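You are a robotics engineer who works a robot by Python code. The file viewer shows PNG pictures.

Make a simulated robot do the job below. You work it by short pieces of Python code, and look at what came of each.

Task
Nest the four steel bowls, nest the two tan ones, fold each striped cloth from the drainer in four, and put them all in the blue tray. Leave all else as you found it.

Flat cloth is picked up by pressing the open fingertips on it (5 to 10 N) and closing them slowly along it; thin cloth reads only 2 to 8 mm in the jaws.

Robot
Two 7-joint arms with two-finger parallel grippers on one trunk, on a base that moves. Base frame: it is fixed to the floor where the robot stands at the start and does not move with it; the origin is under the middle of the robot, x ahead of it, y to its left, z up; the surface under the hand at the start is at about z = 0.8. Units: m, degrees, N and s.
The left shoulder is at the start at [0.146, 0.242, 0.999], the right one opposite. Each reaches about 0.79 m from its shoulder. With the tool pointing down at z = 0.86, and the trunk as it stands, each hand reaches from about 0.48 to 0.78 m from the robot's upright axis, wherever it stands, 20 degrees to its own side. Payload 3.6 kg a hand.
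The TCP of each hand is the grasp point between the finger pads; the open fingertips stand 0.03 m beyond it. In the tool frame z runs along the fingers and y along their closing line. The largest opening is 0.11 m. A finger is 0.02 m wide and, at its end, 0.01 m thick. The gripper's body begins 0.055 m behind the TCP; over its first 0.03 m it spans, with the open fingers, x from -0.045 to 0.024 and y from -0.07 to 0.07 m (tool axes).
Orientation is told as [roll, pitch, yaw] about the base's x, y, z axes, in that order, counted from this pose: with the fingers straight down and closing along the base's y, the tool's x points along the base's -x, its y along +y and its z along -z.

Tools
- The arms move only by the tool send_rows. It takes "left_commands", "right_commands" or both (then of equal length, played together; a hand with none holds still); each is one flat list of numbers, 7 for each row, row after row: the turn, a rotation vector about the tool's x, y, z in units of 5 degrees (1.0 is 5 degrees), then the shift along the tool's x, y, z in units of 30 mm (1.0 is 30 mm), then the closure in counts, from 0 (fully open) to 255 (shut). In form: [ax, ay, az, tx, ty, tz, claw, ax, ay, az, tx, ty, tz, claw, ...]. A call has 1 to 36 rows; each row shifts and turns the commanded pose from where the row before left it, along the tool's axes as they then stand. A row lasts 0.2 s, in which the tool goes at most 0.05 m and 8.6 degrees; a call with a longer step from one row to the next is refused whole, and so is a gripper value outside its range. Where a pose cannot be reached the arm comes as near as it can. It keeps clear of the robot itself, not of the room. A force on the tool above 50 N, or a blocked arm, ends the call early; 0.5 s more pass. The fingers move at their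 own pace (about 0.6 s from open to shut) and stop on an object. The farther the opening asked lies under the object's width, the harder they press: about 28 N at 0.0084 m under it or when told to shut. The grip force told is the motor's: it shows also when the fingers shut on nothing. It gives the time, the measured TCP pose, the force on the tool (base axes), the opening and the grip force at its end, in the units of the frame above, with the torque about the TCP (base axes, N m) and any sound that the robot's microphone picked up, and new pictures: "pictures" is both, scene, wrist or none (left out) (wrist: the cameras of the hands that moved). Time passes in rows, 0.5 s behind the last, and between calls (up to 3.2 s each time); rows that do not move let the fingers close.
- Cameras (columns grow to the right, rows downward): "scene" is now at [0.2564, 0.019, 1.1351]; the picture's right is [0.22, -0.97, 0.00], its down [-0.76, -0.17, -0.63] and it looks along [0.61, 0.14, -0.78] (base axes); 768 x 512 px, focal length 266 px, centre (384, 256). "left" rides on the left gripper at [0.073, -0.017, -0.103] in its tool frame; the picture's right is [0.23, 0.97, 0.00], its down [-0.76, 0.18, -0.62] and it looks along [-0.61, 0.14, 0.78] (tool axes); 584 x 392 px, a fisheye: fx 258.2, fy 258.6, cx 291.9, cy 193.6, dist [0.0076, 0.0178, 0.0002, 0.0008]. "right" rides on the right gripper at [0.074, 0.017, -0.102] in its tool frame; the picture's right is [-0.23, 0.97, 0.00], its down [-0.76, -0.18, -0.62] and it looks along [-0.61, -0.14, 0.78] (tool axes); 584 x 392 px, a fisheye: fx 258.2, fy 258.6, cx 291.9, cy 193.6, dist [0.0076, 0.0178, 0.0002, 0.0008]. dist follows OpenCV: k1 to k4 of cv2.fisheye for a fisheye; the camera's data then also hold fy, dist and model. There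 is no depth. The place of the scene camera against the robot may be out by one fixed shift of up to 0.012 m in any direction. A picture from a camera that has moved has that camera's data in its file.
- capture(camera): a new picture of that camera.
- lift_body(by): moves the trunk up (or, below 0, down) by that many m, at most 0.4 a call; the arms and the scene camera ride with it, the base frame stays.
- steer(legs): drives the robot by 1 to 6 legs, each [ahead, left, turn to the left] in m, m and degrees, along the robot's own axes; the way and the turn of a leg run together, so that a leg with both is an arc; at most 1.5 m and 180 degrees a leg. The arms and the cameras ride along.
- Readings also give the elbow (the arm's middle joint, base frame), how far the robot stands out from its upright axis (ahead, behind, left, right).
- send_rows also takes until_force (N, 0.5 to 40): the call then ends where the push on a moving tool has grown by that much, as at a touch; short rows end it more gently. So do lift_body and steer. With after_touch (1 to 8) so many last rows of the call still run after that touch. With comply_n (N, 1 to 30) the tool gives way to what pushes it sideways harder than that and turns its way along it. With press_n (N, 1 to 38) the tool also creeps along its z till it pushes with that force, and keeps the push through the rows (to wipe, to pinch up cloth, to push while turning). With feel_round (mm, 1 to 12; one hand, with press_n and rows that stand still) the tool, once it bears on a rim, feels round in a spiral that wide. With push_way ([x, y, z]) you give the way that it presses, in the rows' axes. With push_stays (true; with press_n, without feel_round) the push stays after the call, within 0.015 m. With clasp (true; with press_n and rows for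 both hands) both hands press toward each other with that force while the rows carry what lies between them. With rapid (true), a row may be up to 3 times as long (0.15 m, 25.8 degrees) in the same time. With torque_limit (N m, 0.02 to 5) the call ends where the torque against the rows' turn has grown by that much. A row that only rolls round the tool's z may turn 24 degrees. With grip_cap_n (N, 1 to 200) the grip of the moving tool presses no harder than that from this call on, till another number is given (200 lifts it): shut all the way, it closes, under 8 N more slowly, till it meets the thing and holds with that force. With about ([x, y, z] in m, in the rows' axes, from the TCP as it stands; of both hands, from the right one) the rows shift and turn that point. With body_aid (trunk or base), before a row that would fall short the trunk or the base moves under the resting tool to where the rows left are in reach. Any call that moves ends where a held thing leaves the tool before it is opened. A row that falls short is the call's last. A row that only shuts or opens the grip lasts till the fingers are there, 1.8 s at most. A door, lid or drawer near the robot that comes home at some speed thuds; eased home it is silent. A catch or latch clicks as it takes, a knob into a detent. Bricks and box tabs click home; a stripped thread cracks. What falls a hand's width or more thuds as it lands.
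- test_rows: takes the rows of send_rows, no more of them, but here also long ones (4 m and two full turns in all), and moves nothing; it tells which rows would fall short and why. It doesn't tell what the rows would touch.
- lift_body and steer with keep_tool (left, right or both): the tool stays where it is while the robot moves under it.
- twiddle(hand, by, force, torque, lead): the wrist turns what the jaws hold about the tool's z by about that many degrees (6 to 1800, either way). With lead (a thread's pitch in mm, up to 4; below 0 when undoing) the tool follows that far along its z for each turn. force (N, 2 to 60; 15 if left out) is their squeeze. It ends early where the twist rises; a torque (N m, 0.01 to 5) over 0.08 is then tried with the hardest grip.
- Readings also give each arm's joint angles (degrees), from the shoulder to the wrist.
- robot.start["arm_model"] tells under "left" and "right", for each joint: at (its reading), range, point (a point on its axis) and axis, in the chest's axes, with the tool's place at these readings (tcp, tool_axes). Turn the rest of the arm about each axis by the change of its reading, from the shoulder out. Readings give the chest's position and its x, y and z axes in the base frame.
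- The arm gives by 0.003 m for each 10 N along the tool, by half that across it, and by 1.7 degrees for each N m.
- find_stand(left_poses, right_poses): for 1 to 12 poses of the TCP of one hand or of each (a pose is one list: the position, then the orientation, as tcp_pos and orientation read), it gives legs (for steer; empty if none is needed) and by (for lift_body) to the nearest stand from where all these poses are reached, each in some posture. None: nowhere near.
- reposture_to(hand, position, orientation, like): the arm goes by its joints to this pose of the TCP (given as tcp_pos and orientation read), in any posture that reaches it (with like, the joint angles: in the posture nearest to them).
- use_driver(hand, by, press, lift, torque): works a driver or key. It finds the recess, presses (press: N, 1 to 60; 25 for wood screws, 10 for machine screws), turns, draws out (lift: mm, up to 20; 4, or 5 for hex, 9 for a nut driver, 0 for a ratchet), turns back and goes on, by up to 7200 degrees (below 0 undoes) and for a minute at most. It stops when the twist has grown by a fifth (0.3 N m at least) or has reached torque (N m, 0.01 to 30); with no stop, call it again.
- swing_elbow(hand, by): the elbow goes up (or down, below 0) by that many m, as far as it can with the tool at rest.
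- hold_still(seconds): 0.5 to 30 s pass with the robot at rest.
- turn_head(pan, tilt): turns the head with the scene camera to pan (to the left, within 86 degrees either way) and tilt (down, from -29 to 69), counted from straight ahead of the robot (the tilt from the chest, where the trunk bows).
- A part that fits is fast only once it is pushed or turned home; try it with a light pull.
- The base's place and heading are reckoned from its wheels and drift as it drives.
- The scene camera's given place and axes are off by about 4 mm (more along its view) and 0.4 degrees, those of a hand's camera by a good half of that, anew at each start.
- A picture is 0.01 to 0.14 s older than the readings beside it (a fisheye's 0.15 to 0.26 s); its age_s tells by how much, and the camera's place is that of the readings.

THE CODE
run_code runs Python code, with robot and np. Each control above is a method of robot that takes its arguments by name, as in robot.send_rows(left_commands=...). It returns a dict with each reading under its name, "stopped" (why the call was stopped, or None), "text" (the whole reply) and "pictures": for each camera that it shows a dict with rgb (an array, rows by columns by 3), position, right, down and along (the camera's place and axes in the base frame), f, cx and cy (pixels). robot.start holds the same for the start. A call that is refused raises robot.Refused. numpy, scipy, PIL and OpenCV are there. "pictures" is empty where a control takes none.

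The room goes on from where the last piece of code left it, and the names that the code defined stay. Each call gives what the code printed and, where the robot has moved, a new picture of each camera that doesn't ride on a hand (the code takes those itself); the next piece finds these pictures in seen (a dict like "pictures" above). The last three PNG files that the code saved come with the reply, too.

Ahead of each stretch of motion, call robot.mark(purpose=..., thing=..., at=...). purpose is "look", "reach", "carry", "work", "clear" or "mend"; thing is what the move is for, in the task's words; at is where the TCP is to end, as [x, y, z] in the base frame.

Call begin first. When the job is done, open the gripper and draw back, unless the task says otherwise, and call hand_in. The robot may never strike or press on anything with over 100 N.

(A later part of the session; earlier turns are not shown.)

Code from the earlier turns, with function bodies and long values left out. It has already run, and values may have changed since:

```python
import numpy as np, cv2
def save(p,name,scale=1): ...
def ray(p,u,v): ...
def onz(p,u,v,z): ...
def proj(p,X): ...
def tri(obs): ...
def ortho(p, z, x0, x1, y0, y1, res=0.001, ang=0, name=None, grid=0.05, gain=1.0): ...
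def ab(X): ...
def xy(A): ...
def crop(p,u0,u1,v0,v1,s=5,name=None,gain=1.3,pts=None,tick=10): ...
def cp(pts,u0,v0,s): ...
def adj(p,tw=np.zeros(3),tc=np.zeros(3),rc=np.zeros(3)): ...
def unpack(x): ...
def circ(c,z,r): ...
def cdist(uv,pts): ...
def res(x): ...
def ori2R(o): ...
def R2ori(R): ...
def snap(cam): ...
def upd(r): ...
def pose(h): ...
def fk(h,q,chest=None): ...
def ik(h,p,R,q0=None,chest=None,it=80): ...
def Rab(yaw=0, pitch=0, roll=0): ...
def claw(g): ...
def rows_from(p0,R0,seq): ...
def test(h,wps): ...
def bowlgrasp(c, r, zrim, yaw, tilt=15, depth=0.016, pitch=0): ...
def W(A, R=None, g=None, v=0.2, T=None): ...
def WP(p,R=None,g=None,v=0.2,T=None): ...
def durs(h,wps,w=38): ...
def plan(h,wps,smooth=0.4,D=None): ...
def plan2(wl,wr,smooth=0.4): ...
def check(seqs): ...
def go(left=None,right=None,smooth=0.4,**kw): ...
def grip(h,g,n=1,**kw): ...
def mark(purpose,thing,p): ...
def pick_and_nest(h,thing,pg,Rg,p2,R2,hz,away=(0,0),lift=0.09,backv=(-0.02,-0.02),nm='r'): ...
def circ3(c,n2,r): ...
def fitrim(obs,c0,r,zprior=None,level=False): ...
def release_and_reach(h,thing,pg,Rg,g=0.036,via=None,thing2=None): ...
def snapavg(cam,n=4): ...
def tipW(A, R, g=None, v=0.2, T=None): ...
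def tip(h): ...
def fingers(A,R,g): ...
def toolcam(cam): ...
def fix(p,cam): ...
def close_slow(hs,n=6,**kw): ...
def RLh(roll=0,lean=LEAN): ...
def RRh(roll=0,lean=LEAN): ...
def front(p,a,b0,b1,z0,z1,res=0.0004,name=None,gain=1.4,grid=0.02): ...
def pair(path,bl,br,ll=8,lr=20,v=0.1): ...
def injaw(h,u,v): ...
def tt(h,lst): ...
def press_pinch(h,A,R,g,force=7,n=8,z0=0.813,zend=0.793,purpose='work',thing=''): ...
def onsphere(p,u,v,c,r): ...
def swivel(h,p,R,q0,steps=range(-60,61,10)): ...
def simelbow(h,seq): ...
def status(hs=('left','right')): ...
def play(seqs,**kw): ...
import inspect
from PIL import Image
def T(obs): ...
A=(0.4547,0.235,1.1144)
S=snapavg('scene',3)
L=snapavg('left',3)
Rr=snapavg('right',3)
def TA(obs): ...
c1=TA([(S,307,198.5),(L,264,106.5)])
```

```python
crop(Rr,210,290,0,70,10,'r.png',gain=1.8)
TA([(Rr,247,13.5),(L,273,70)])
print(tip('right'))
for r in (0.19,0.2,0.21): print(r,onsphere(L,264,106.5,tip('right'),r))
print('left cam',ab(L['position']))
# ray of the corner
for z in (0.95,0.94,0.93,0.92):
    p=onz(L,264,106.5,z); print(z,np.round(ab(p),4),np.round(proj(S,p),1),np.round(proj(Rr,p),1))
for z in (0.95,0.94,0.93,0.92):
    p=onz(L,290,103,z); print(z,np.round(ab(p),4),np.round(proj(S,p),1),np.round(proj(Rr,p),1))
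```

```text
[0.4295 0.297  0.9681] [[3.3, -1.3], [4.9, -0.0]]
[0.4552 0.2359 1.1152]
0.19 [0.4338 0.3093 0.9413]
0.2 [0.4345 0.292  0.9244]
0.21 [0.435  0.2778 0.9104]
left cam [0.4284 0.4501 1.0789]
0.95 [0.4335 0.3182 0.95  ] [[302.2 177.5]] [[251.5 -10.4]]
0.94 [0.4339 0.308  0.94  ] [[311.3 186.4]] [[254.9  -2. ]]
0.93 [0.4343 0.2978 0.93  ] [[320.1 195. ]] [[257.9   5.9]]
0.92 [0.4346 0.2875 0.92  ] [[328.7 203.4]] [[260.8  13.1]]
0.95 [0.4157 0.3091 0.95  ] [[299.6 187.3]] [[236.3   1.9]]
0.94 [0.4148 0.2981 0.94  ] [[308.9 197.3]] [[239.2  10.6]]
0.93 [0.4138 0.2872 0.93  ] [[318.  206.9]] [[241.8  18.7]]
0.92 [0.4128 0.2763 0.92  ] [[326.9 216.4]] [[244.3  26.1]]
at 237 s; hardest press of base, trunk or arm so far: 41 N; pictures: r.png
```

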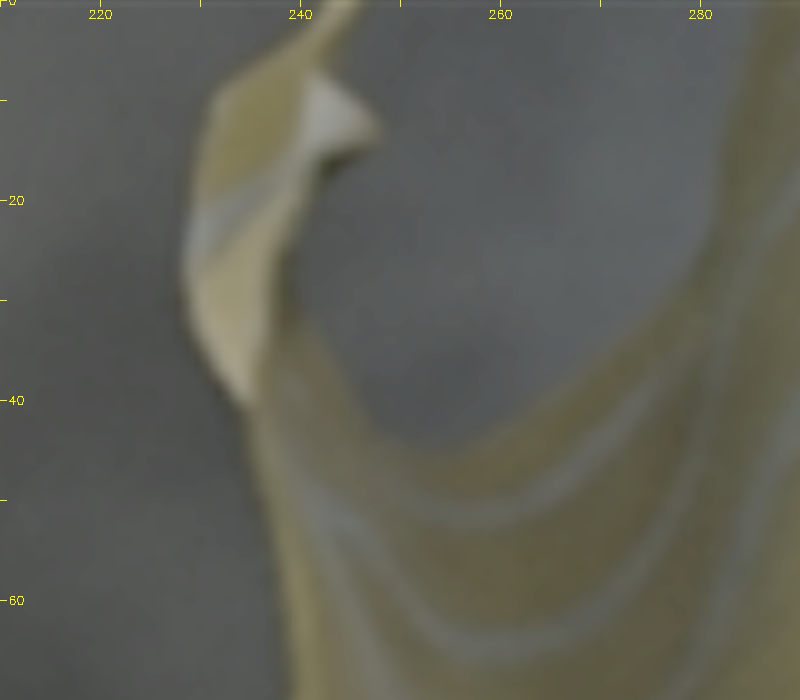

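```python
Rg=Rab(80,-66)
G=np.array([0.422,0.281,0.935])
d=np.array([-np.sin(np.radians(10))*np.cos(np.radians(24)),-np.cos(np.radians(10))*np.cos(np.radians(24)),-np.sin(np.radians(24))])
P=G-0.04*d
print(P)
mark('reach','yellow striped cloth',xy(G))
r=go(left=[tipW(P,Rg,0.036,T=1.0)])
S=snapavg('scene',3); L=snapavg('left',3)
crop(S,230,400,100,280,5,'s.png',gain=1.6)
crop(L,200,380,20,220,5,'l.png',gain=1.8)
```

```text
[0.4283 0.317  0.9513]
left tips [0.4281 0.3166 0.9512] ori [0.1, 65.9, 50.7] F [-0.1, -0.3, -0.1] gap 0.0344 grip 0.1 q [107.3, 32.6, -75.6, 75.1, -67.4, 113.3, -116.0] elbow [0.179  0.5447 0.988 ]
  rows 7 err [-0.0004 -0.0002 -0.0001] 0.2 chest [0.1284, 0.0002, 1.0045]
at 239 s; hardest press of base, trunk or arm so far: 41 N; pictures: scene, s.png, l.png
```

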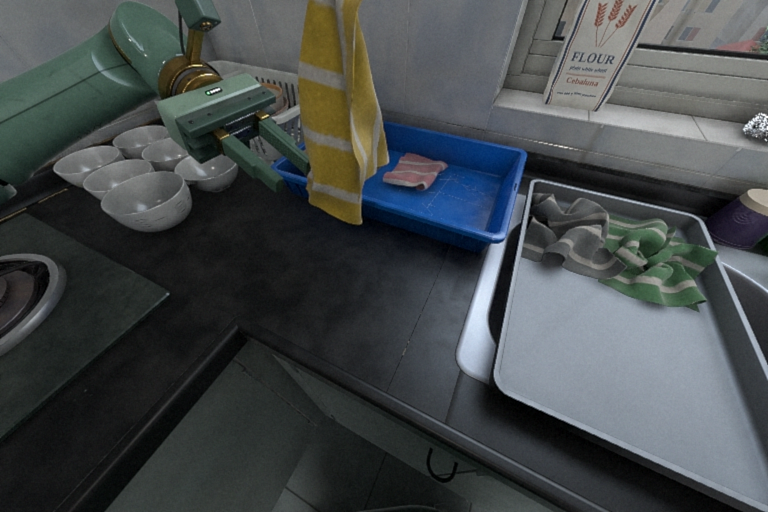

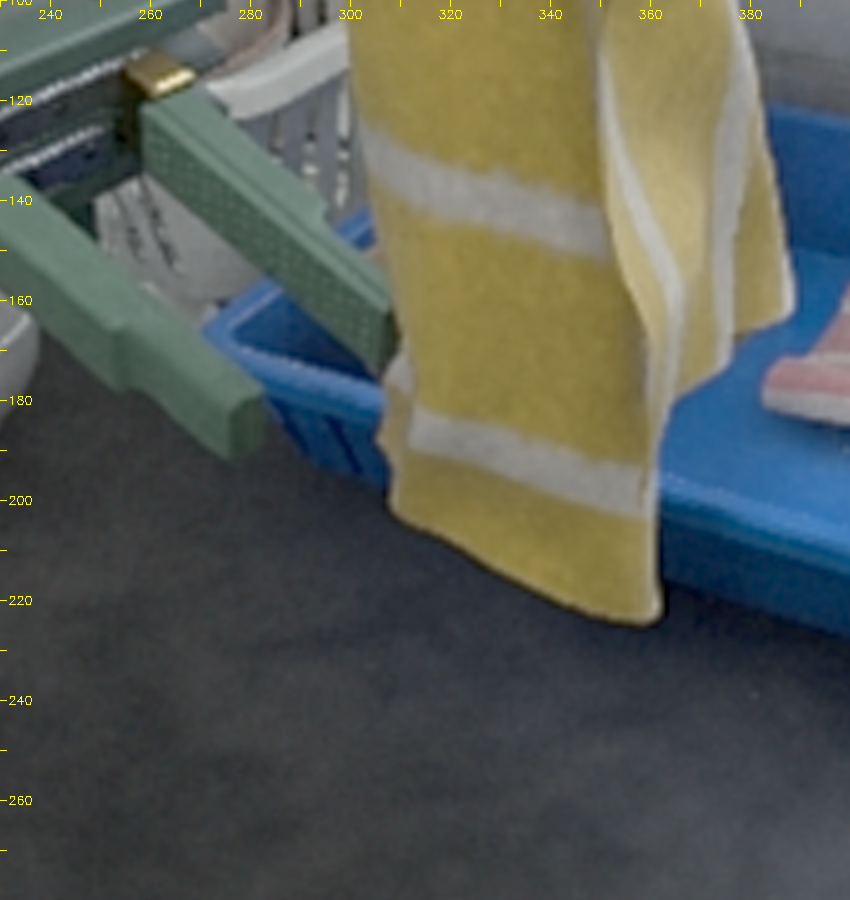

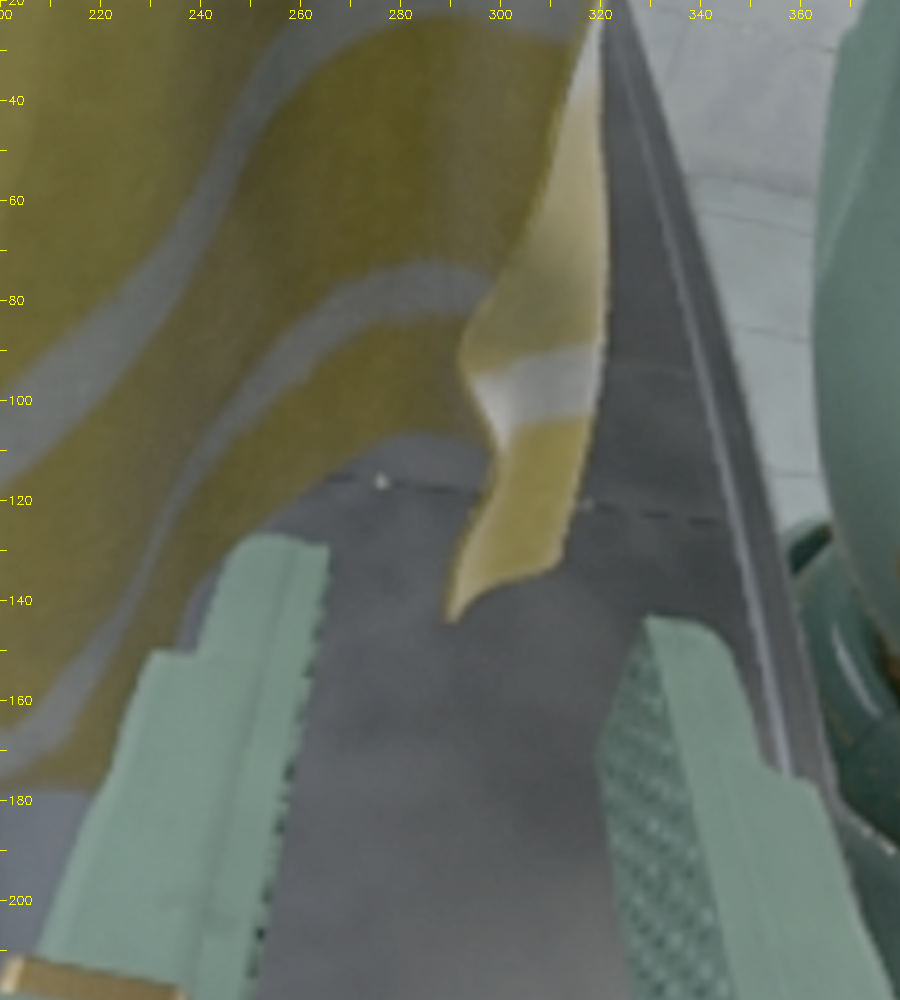

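```python
c1=TA([(S,305.5,187),(L,290,144.5)])
TA([(S,308.5,201),(L,312,133)])
TA([(S,313,186),(L,319.5,96)])
for (u,v,z) in ((312,133,0.93),(312,133,0.92),(319.5,96,0.955),(319.5,96,0.945)):
    print(np.round(ab(onz(L,u,v,z)),4))
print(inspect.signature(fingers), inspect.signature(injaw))
print(np.round([ab(x) for x in fingers(G,Rg,0.035)],4) if True else '')
```

```text
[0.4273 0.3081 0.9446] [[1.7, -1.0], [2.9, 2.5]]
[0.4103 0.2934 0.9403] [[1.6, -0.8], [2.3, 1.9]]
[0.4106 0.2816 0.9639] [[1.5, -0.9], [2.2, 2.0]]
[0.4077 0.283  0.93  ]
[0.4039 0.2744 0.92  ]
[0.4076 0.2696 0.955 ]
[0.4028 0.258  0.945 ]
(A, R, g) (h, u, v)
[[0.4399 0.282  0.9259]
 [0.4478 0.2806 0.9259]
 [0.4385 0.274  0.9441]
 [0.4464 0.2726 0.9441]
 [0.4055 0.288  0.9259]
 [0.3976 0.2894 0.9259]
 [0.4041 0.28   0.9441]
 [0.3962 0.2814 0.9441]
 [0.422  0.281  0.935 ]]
at 239 s; hardest press of base, trunk or arm so far: 41 N; pictures: none, as the robot has not moved
```

```python
G=np.array([0.4165,0.279,0.937])
mark('reach','yellow striped cloth',xy(G))
r=go(left=[tipW((G+P)/2+np.array([-0.002,0,0]),Rg,0.036,T=0.4),tipW(G,Rg,0.036,T=0.4)])
S=snapavg('scene',3); L=snapavg('left',3)
crop(S,230,400,100,280,5,'s.png',gain=1.6)
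crop(L,200,380,60,260,5,'l.png',gain=1.8)
```

```text
left tips [0.4169 0.279  0.9375] ori [-0.2, 66.2, 50.2] F [0.2, 0.0, -0.1] gap 0.0344 grip 0.2 q [103.8, 33.1, -73.6, 84.2, -65.2, 103.8, -107.9] elbow [0.1756 0.5464 0.972 ]
  rows 6 err [ 0.0004 -0.0002  0.0004] 0.2 chest [0.1285, 0.0001, 1.0045]
at 240 s; hardest press of base, trunk or arm so far: 41 N; pictures: scene, s.png, l.png
```

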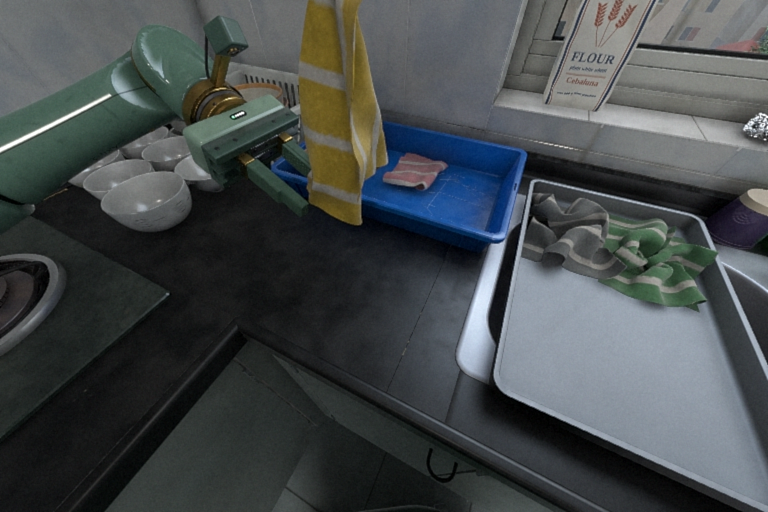

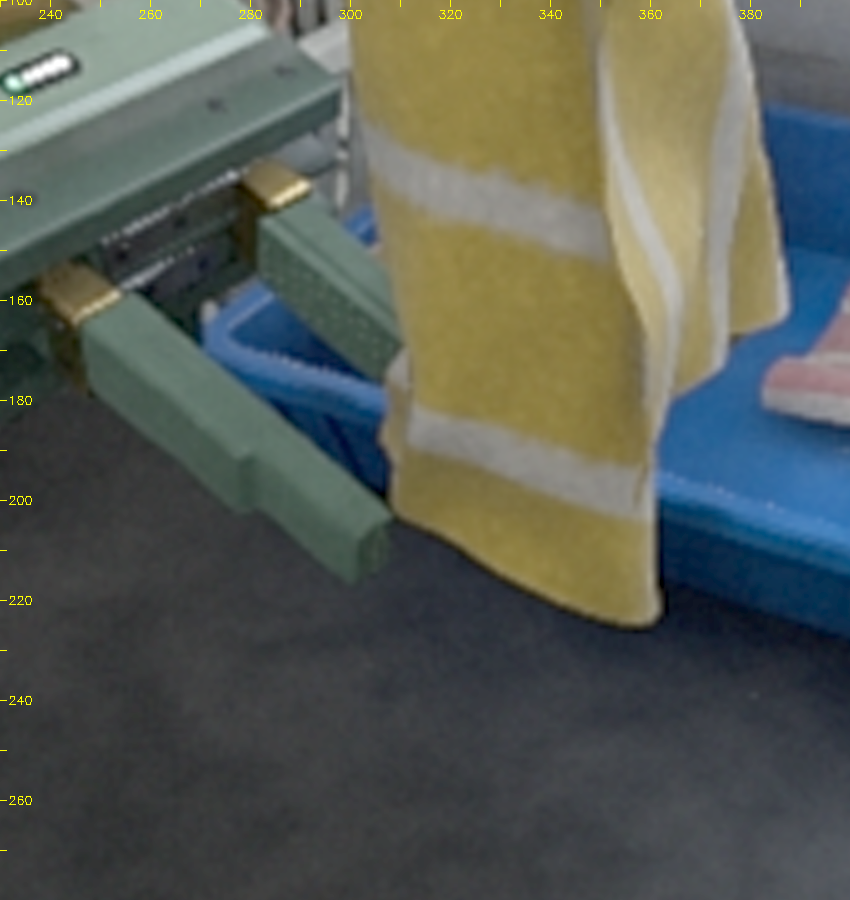

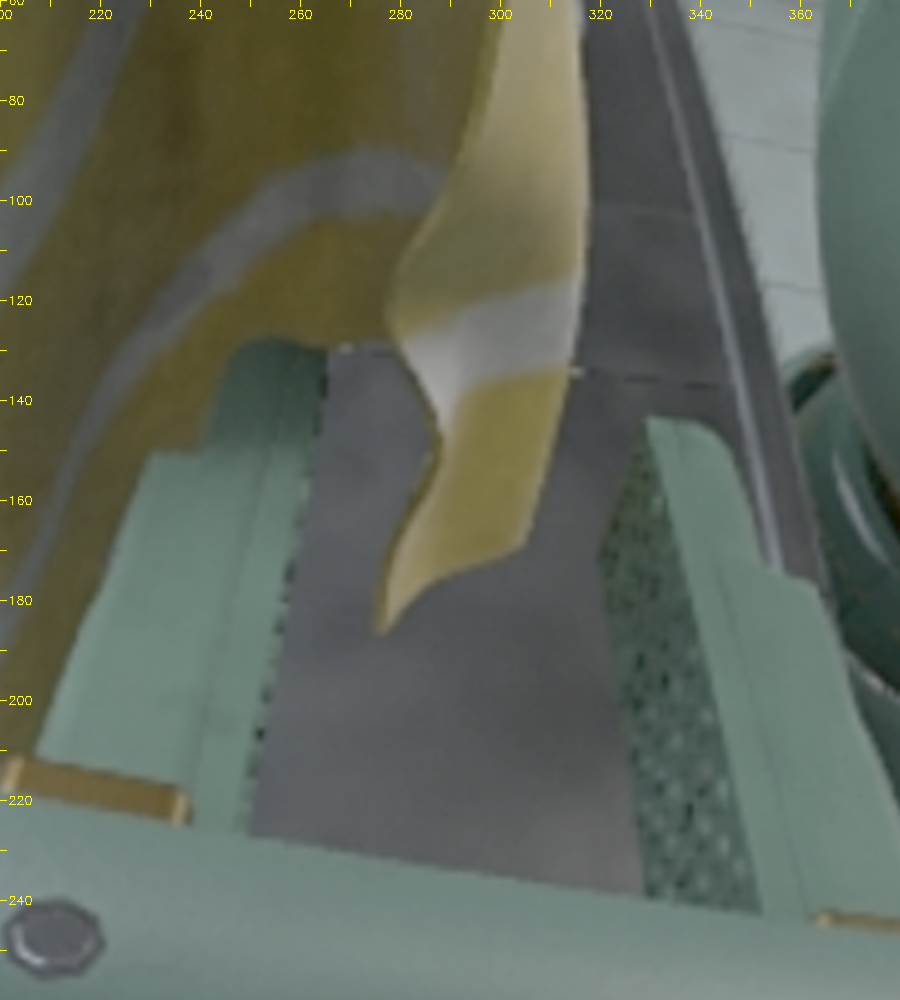

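```python
c1=TA([(S,305.5,187),(L,276,186.5)])
p,Rm=pose('left')[:2] if isinstance(pose('left'),tuple) else (None,None)
print('corner in tool frame', np.round(Rm.T@(xy(c1)-p),4))
mark('work','yellow striped cloth',xy(G))
r=close_slow('left',4)
S=snapavg('scene',3); L=snapavg('left',3)
crop(S,230,400,100,280,5,'s.png',gain=1.6)
crop(L,200,380,60,260,5,'l.png',gain=1.8)
```

```text
[0.4282 0.3078 0.9444] [[2.3, -1.1], [4.7, 4.0]]
corner in tool frame [-0.006  -0.0061 -0.0005]
left tips [0.4163 0.2796 0.9369] ori [0.1, 66.3, 50.5] F [0.0, -0.2, 0.1] gap 0.0021 grip 20.7 q [103.6, 33.2, -73.6, 84.2, -65.2, 103.9, -108.0] elbow [0.1757 0.5462 0.9709]
at 242 s; hardest press of base, trunk or arm so far: 41 N; pictures: scene, s.png, l.png
```

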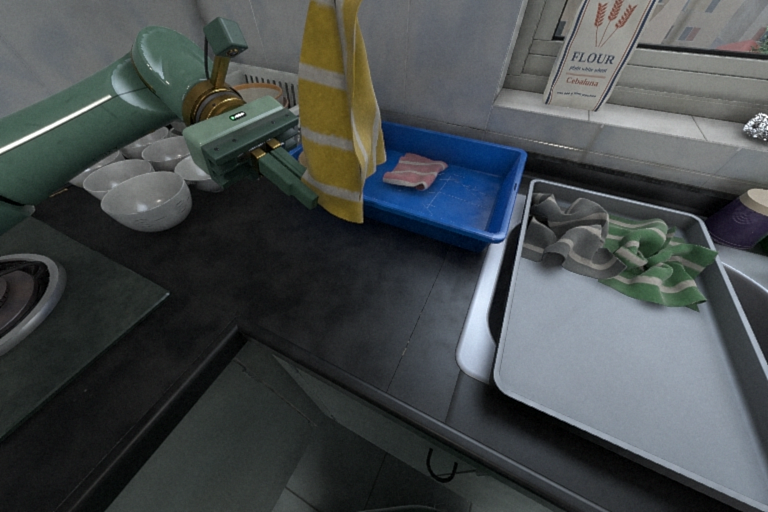

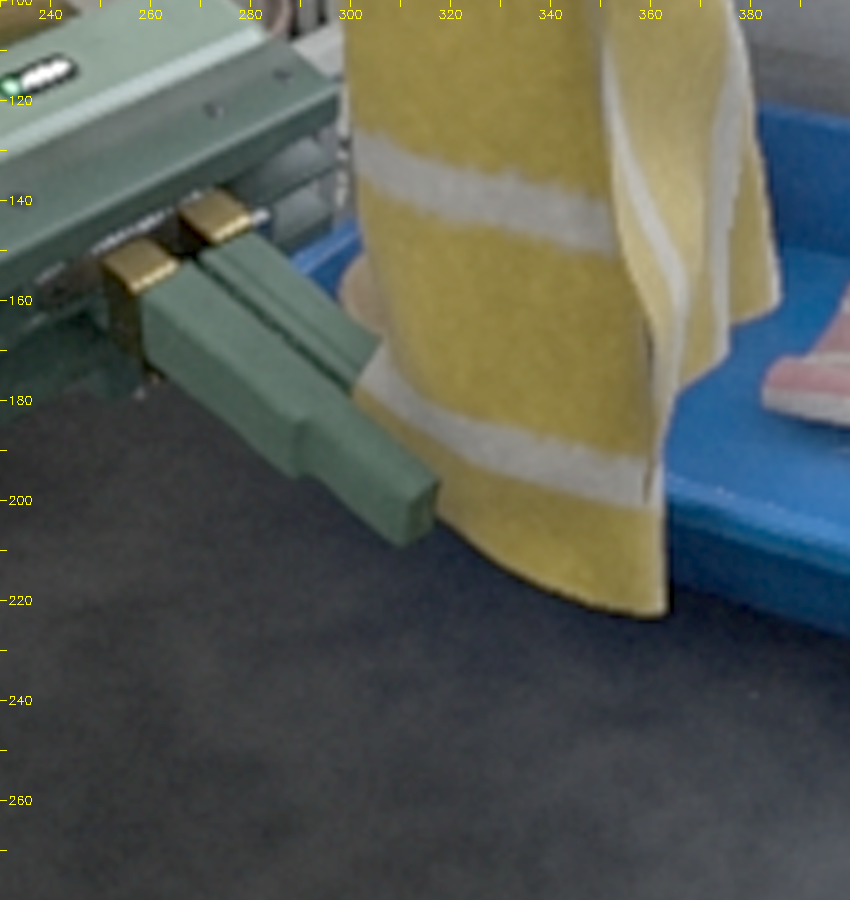

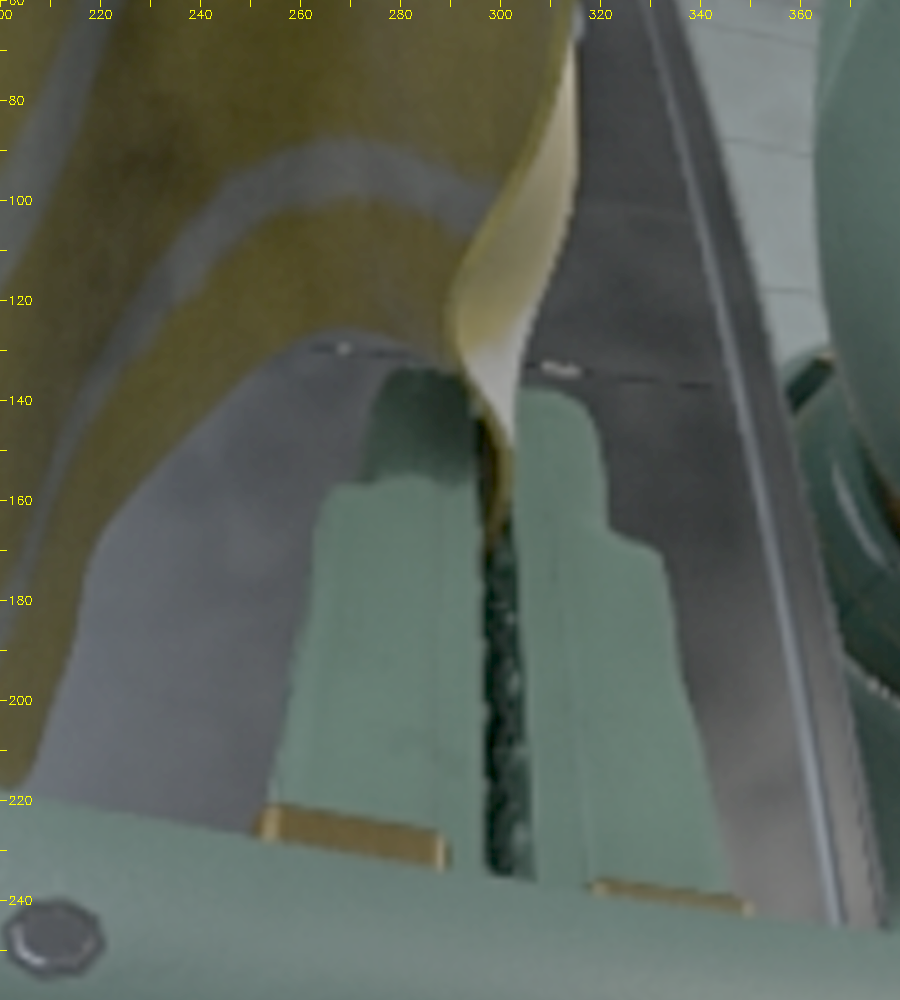

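```python
print(np.round(RRh(0,20)-Rab(-90,-20),3).max(), np.round(RLh(0,8)-Rab(90,-8),3).max())
bl,br=0.355,0.167
mark('work','yellow striped cloth',xy((0.45,bl,1.0)))
r=go(left=[tipW((0.425,0.33,0.985),Rab(86,-38),None,T=1.3),tipW((0.447,bl,1.0),RLh(-5,8),None,T=1.2)],
     right=[tipW((0.448,0.19,1.07),Rab(-88,-8),None,T=1.3),tipW((0.447,br,1.0),RRh(5,20) if False else RRh(-5,20),None,T=1.2)])
```

```text
0.0 0.0
left tips [0.4473 0.3543 1.0008] ori [4.9, 8.0, 61.2] F [-0.2, 0.2, 0.3] gap 0.0021 grip 20.5 q [141.4, 19.4, -97.3, 72.9, -99.4, 127.9, -108.5] elbow [0.2003 0.4787 1.149 ]
right tips [0.4467 0.1664 0.9998] ori [-5.6, 19.8, -121.4] F [-0.4, -0.3, -0.5] gap 0.0019 grip 28.1 q [139.0, 39.2, -82.3, 113.2, -91.5, 100.0, -11.2] elbow [ 0.531  -0.1786  1.124 ]
  rows 15 err [-0.0002 -0.0007  0.0008] 0.2 chest [0.1286, -0.0001, 1.0044]
  rows 15 err [-0.0004 -0.0004 -0.0002] 0.3 chest [0.1286, -0.0001, 1.0044]
at 246 s; hardest press of base, trunk or arm so far: 41 N; pictures: scene
```

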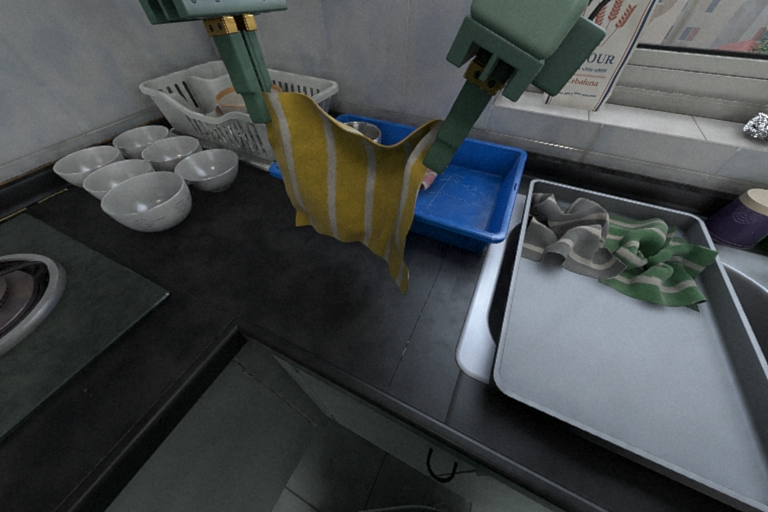

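```python
S=snapavg('scene',3); L=snapavg('left',2); Rr=snapavg('right',2)
crop(S,240,500,40,320,4,'s.png',gain=1.6)
Image.fromarray(L['rgb']).resize((1168,784),Image.LANCZOS).save('l.png')
Image.fromarray(Rr['rgb']).resize((1168,784),Image.LANCZOS).save('r.png')
status()
```

```text
left tips [0.4473 0.3543 1.0008] ori [4.9, 8.0, 61.2] F [-0.2, 0.2, 0.3] gap 0.0021 grip 20.5 q [141.4, 19.4, -97.3, 72.9, -99.4, 127.9, -108.5] elbow [0.2003 0.4787 1.149 ]
right tips [0.4467 0.1664 0.9998] ori [-5.6, 19.8, -121.4] F [-0.4, -0.3, -0.5] gap 0.0019 grip 28.1 q [139.0, 39.2, -82.3, 113.2, -91.5, 100.0, -11.2] elbow [ 0.531  -0.1786  1.124 ]
at 248 s; hardest press of base, trunk or arm so far: 41 N; pictures: s.png, l.png, r.png
```

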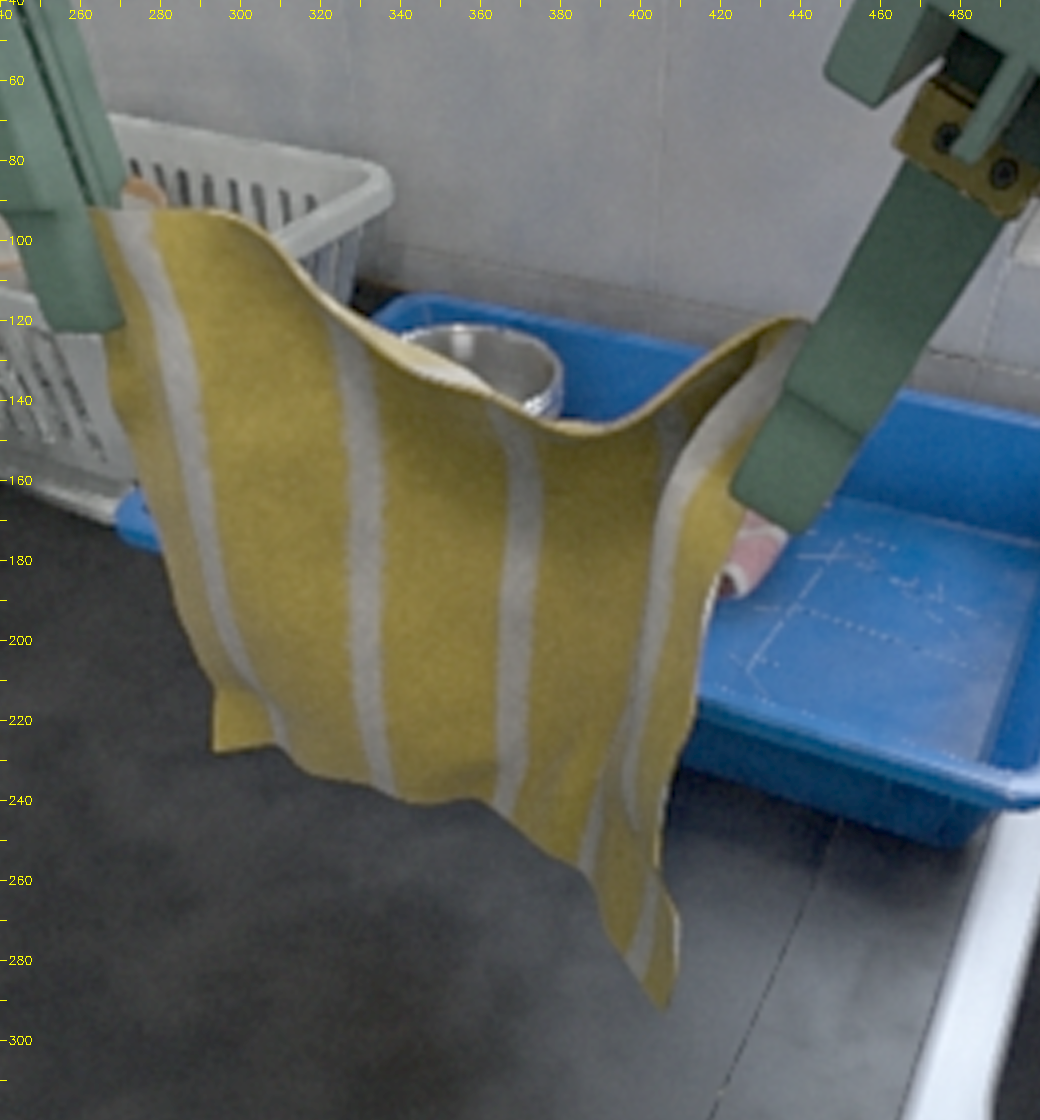

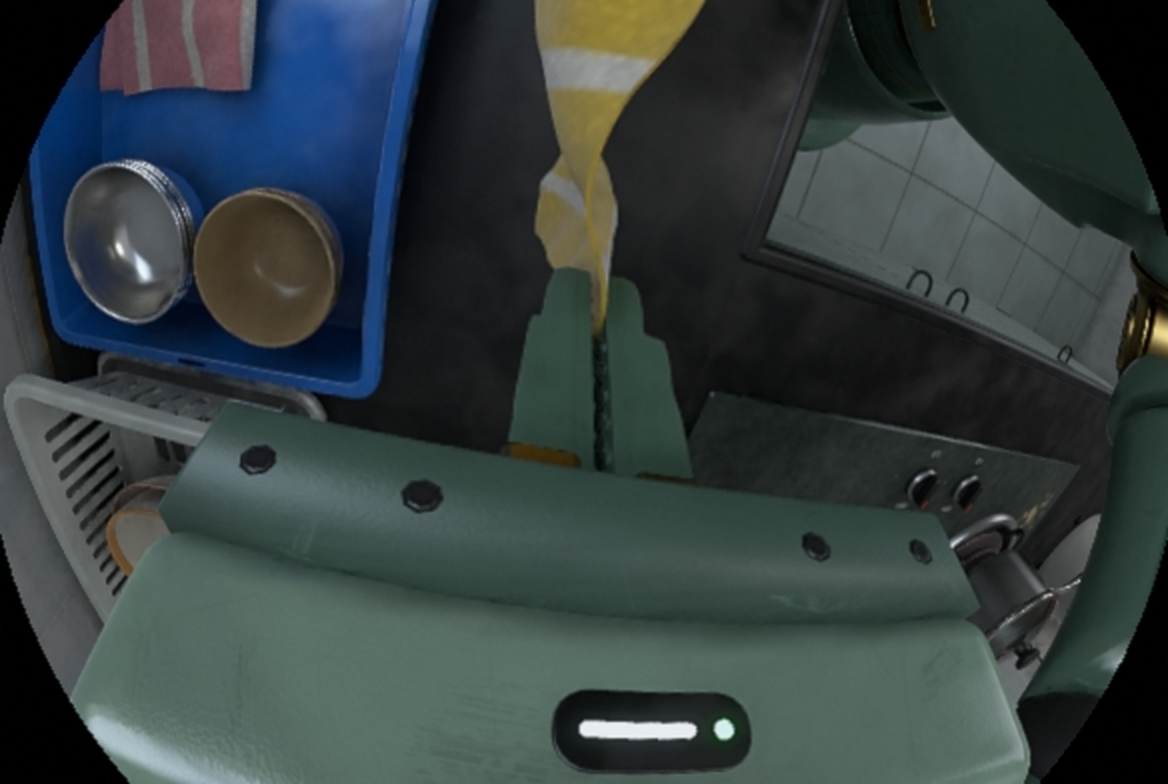

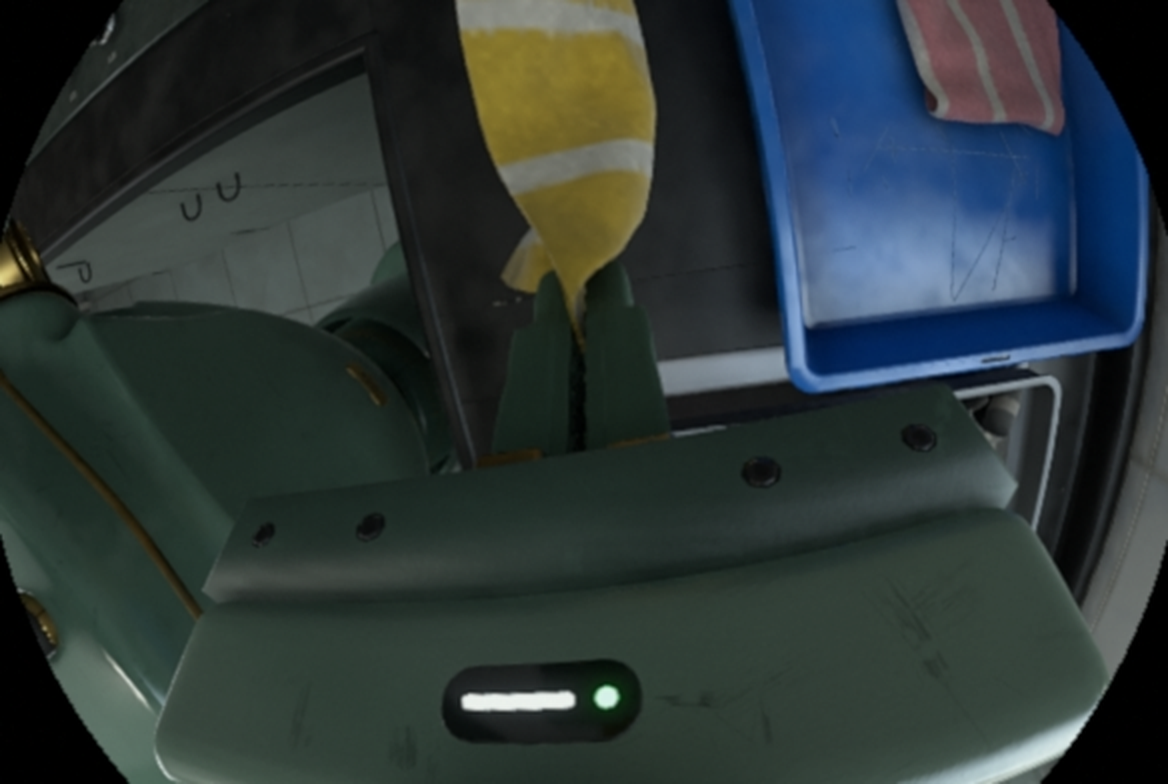

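```python
s2=TA([(S,326,120),(L,326,37)])
s4=TA([(S,406,141),(Rr,254,93)])
s3=TA([(S,366,141),(Rr,229.5,8)])
print(np.linalg.norm(s2-s3),np.linalg.norm(s3-s4))
cR=TA([(S,406,292),(Rr,251,141)])
print('cL'); 
for r_ in (0.15,0.16,0.17): print(onsphere(S,293.5,228,tip('left'),r_))
crop(L,250,370,0,190,5,'l.png',gain=1.8)
crop(Rr,220,340,0,190,5,'r.png',gain=1.8)
```

```text
[0.4517 0.2864 1.0146] [[-3.3, 0.1], [-2.6, -6.5]]
[0.4382 0.1958 1.018 ] [[-6.2, -1.6], [5.5, 9.4]]
[0.4367 0.2402 1.0149] [[-10.6, -6.6], [11.2, 17.2]]
0.048637455873427736 0.04456402045084478
[0.3782 0.1621 0.8767] [[-3.2, -0.5], [1.6, 2.9]]
cL
[0.4313 0.3614 0.8518]
[0.4388 0.3703 0.8418]
[0.4457 0.3786 0.8326]
at 248 s; hardest press of base, trunk or arm so far: 41 N; pictures: l.png, r.png
```

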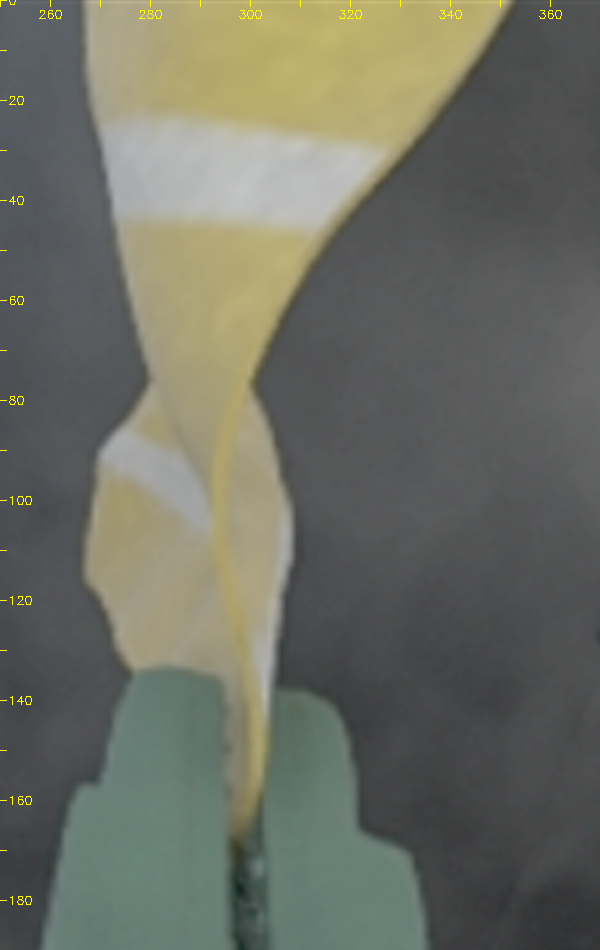

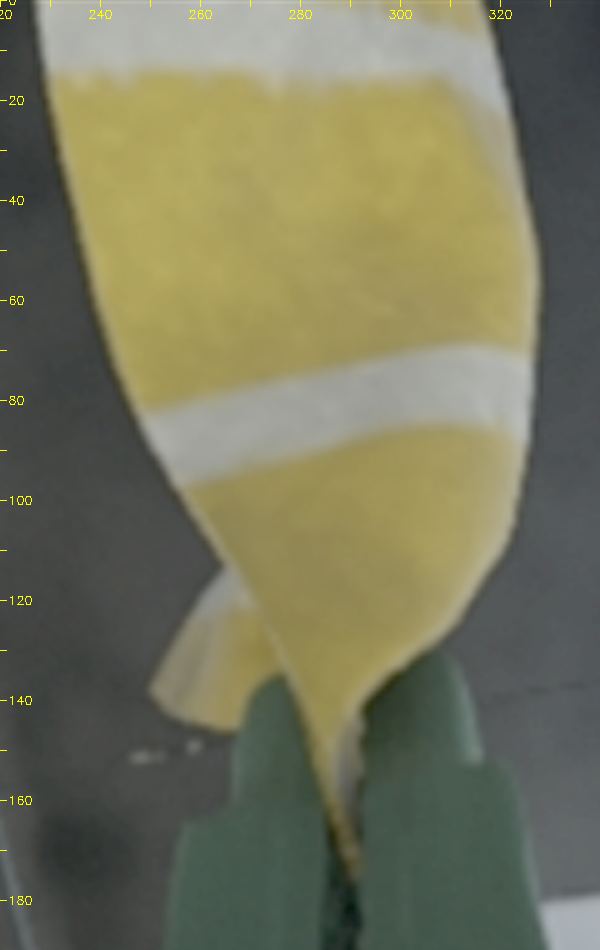

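```python
bl,br=0.360,0.153
mark('work','yellow striped cloth',xy((0.447,bl,1.0)))
r=go(left=[tipW((0.447,bl,1.0),RLh(-5,8),None,T=1.0)],right=[tipW((0.447,br,1.0),RRh(-5,14),None,T=1.0)],until_force=4)
print(r['stopped'])
```

```text
left tips [0.4473 0.3607 0.9998] ori [5.0, 8.1, 61.2] F [0.0, 0.1, 0.1] gap 0.0021 grip 20.3 q [141.4, 19.8, -97.9, 72.4, -99.5, 128.1, -109.7] elbow [0.1984 0.4799 1.1487]
right tips [0.447  0.1527 1.0006] ori [-4.9, 13.9, -120.8] F [0.0, 0.2, -0.7] gap 0.0019 grip 28.0 q [141.8, 37.6, -84.9, 111.1, -91.3, 106.3, -15.2] elbow [ 0.5251 -0.1729  1.1361]
  rows 7 err [ 0.0007  0.0005 -0.0002] 0.1 chest [0.1285, -0.0, 1.0044]
  rows 7 err [-0.0002 -0.0002  0.0006] 0.3 chest [0.1285, -0.0, 1.0044]
None
at 250 s; hardest press of base, trunk or arm so far: 41 N; pictures: scene
```

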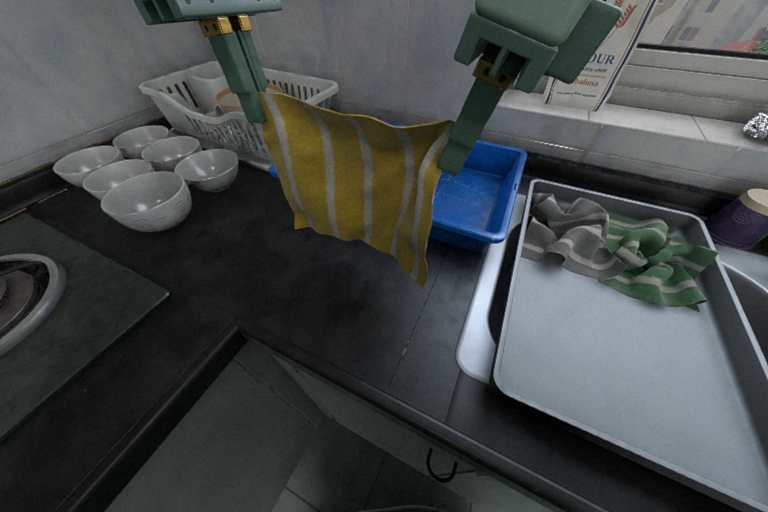

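```python
S=snapavg('scene',3); L=snapavg('left',2); Rr=snapavg('right',2)
crop(S,240,500,40,320,4,'s.png',gain=1.6)
crop(L,230,370,0,190,5,'l.png',gain=1.8)
crop(Rr,220,360,0,190,5,'r.png',gain=1.8)
status()
```

```text
left tips [0.4473 0.3607 0.9998] ori [5.0, 8.1, 61.2] F [0.0, 0.1, 0.1] gap 0.0021 grip 20.3 q [141.4, 19.8, -97.9, 72.4, -99.5, 128.1, -109.7] elbow [0.1984 0.4799 1.1487]
right tips [0.447  0.1527 1.0006] ori [-4.9, 13.9, -120.8] F [0.0, 0.2, -0.7] gap 0.0019 grip 28.0 q [141.8, 37.6, -84.9, 111.1, -91.3, 106.3, -15.2] elbow [ 0.5251 -0.1729  1.1361]
at 250 s; hardest press of base, trunk or arm so far: 41 N; pictures: s.png, l.png, r.png
```

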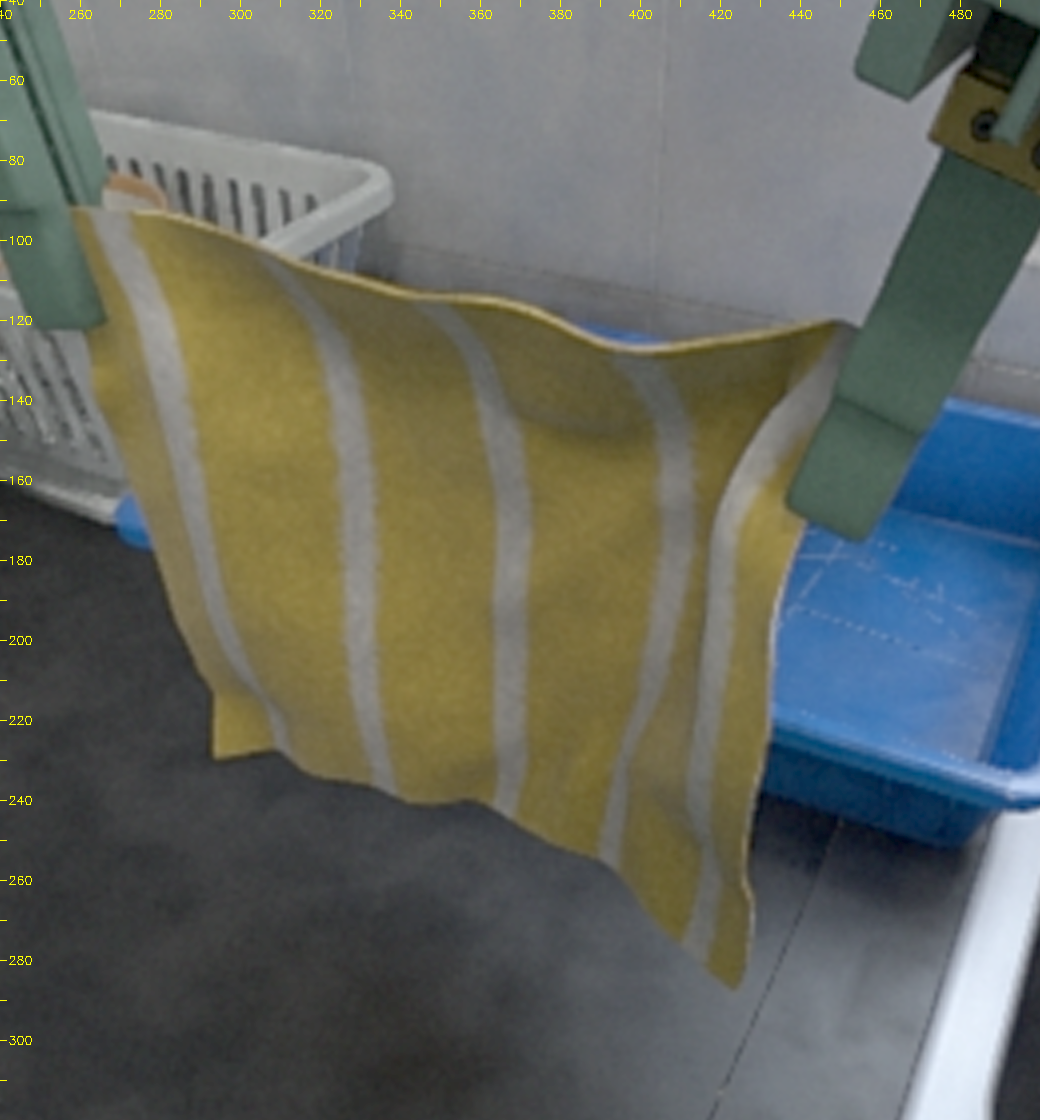

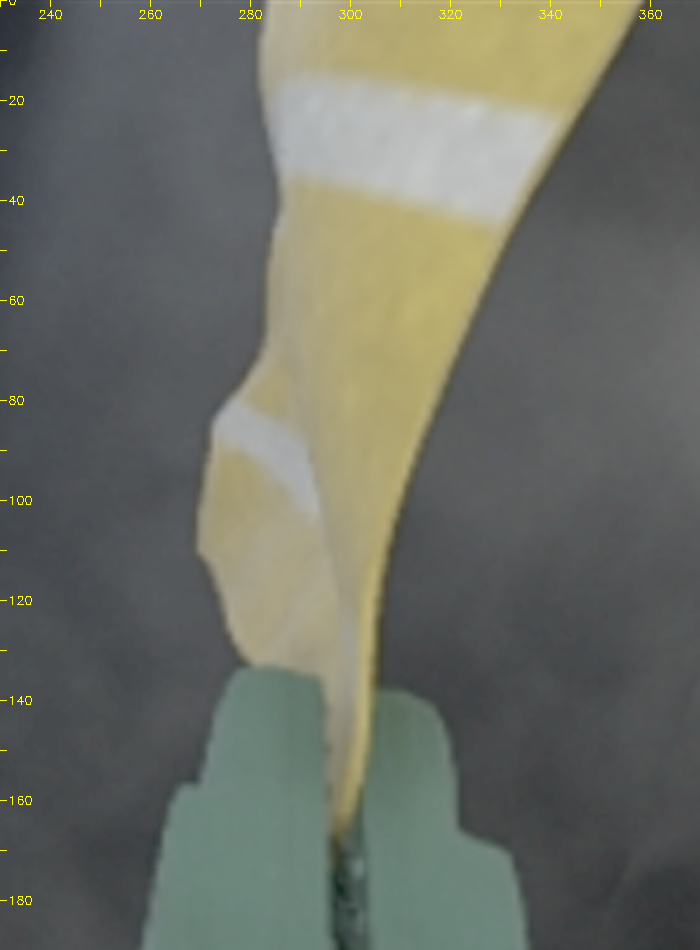

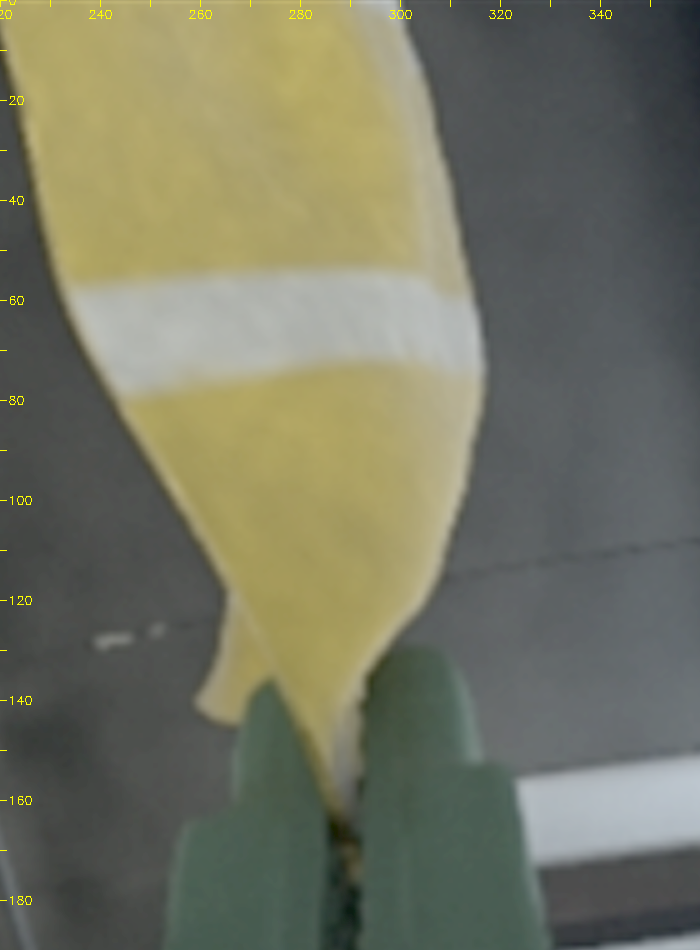

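```python
cR=TA([(S,424,287),(Rr,259,141)])
TA([(S,415,278),(Rr,266,119)])
TA([(S,311,229),(L,273,84)])
TA([(S,273-4,92),(L,303,130)])
TA([(S,311,106),(L,337,33)])
TA([(S,399,128),(Rr,238,68)])
for r_ in (0.15,0.16,0.17): print(onsphere(S,293.5,229.5,tip('left'),r_), onsphere(S,424,287,tip('right'),r_))
for (u,v) in ((293.5,229.5),(311,229),(337,238),(367,244),(393,256),(415,278),(424,287)):
    print((u,v),[np.round(ab(onz(S,u,v,z))[:2],3).tolist() for z in (0.83,0.84,0.85)])
```

```text
[0.3893 0.1398 0.8843] [[1.7, 0.1], [-0.9, -1.4]]
[0.4015 0.1575 0.876 ] [[-1.0, -0.1], [0.6, 1.0]]
[0.4541 0.3463 0.8359] [[1.7, -0.1], [1.0, 2.0]]
[0.4506 0.3413 1.0327] [[4.7, 1.2], [4.6, 9.1]]
[0.4487 0.2946 1.028 ] [[0.6, -0.1], [0.6, 1.3]]
[0.437  0.1997 1.0287] [[-3.4, -0.9], [3.5, 5.2]]
[0.4293 0.3603 0.8509] [0.4077 0.145  0.856 ]
[0.4371 0.3697 0.8404] [0.4161 0.1465 0.8437]
[0.4443 0.3782 0.8307] [0.4238 0.148  0.8322]
(293.5, 229.5) [[0.445, 0.379], [0.437, 0.37], [0.43, 0.361]]
(311, 229) [[0.457, 0.353], [0.45, 0.345], [0.442, 0.337]]
(337, 238) [[0.457, 0.304], [0.449, 0.297], [0.441, 0.291]]
(367, 244) [[0.465, 0.255], [0.457, 0.25], [0.449, 0.245]]
(393, 256) [[0.459, 0.208], [0.451, 0.205], [0.443, 0.202]]
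(415, 278) [[0.434, 0.164], [0.427, 0.163], [0.42, 0.161]]
(424, 287) [[0.425, 0.148], [0.419, 0.147], [0.412, 0.146]]
at 250 s; hardest press of base, trunk or arm so far: 41 N; pictures: none, as the robot has not moved
```

```python
bl,br=0.361,0.151
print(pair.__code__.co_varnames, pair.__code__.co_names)
mark('work','yellow striped cloth',xy((0.467,bl,0.872)))
path=[(0.385,0.992,0),(0.365,0.972,3),(0.378,0.948,5),(0.425,0.908,8),(0.467,0.872,10)]
print(np.round(RLh(10,8)[:,2],3),np.round(RRh(10,14)[:,2],3), np.round(ab(RLh(10,8)[:,2]),3),np.round(ab(RRh(10,14)[:,2]),3))
print(tt('left',[((a,bl,z),RLh(ro,8)) for a,z,ro in path+[(0.39,0.816,15)]]))
print(tt('right',[((a,br,z),RRh(ro,14)) for a,z,ro in path+[(0.39,0.816,15)]]))
```

```text
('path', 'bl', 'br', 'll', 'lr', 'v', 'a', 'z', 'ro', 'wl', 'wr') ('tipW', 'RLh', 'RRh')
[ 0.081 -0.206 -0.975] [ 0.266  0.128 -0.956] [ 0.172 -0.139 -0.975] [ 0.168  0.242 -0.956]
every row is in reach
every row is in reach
at 250 s; hardest press of base, trunk or arm so far: 41 N; pictures: scene
```

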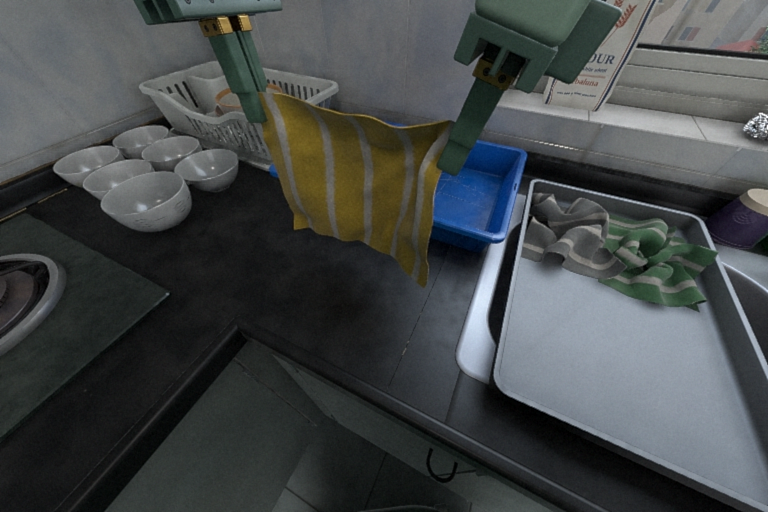

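```python
mark('work','yellow striped cloth',xy((0.467,bl,0.872)))
r=pair(path,bl,br,ll=8,lr=14,v=0.07)
S=snapavg('scene',3); L=snapavg('left',3); Rr=snapavg('right',3)
crop(S,230,490,170,370,4,'s.png',gain=1.8)
Image.fromarray(L['rgb']).resize((1168,784),Image.LANCZOS).save('l.png')
Image.fromarray(Rr['rgb']).resize((1168,784),Image.LANCZOS).save('r.png')
```

```text
at 250 s; hardest press of base, trunk or arm so far: 41 N; pictures: s.png, l.png, r.png
```

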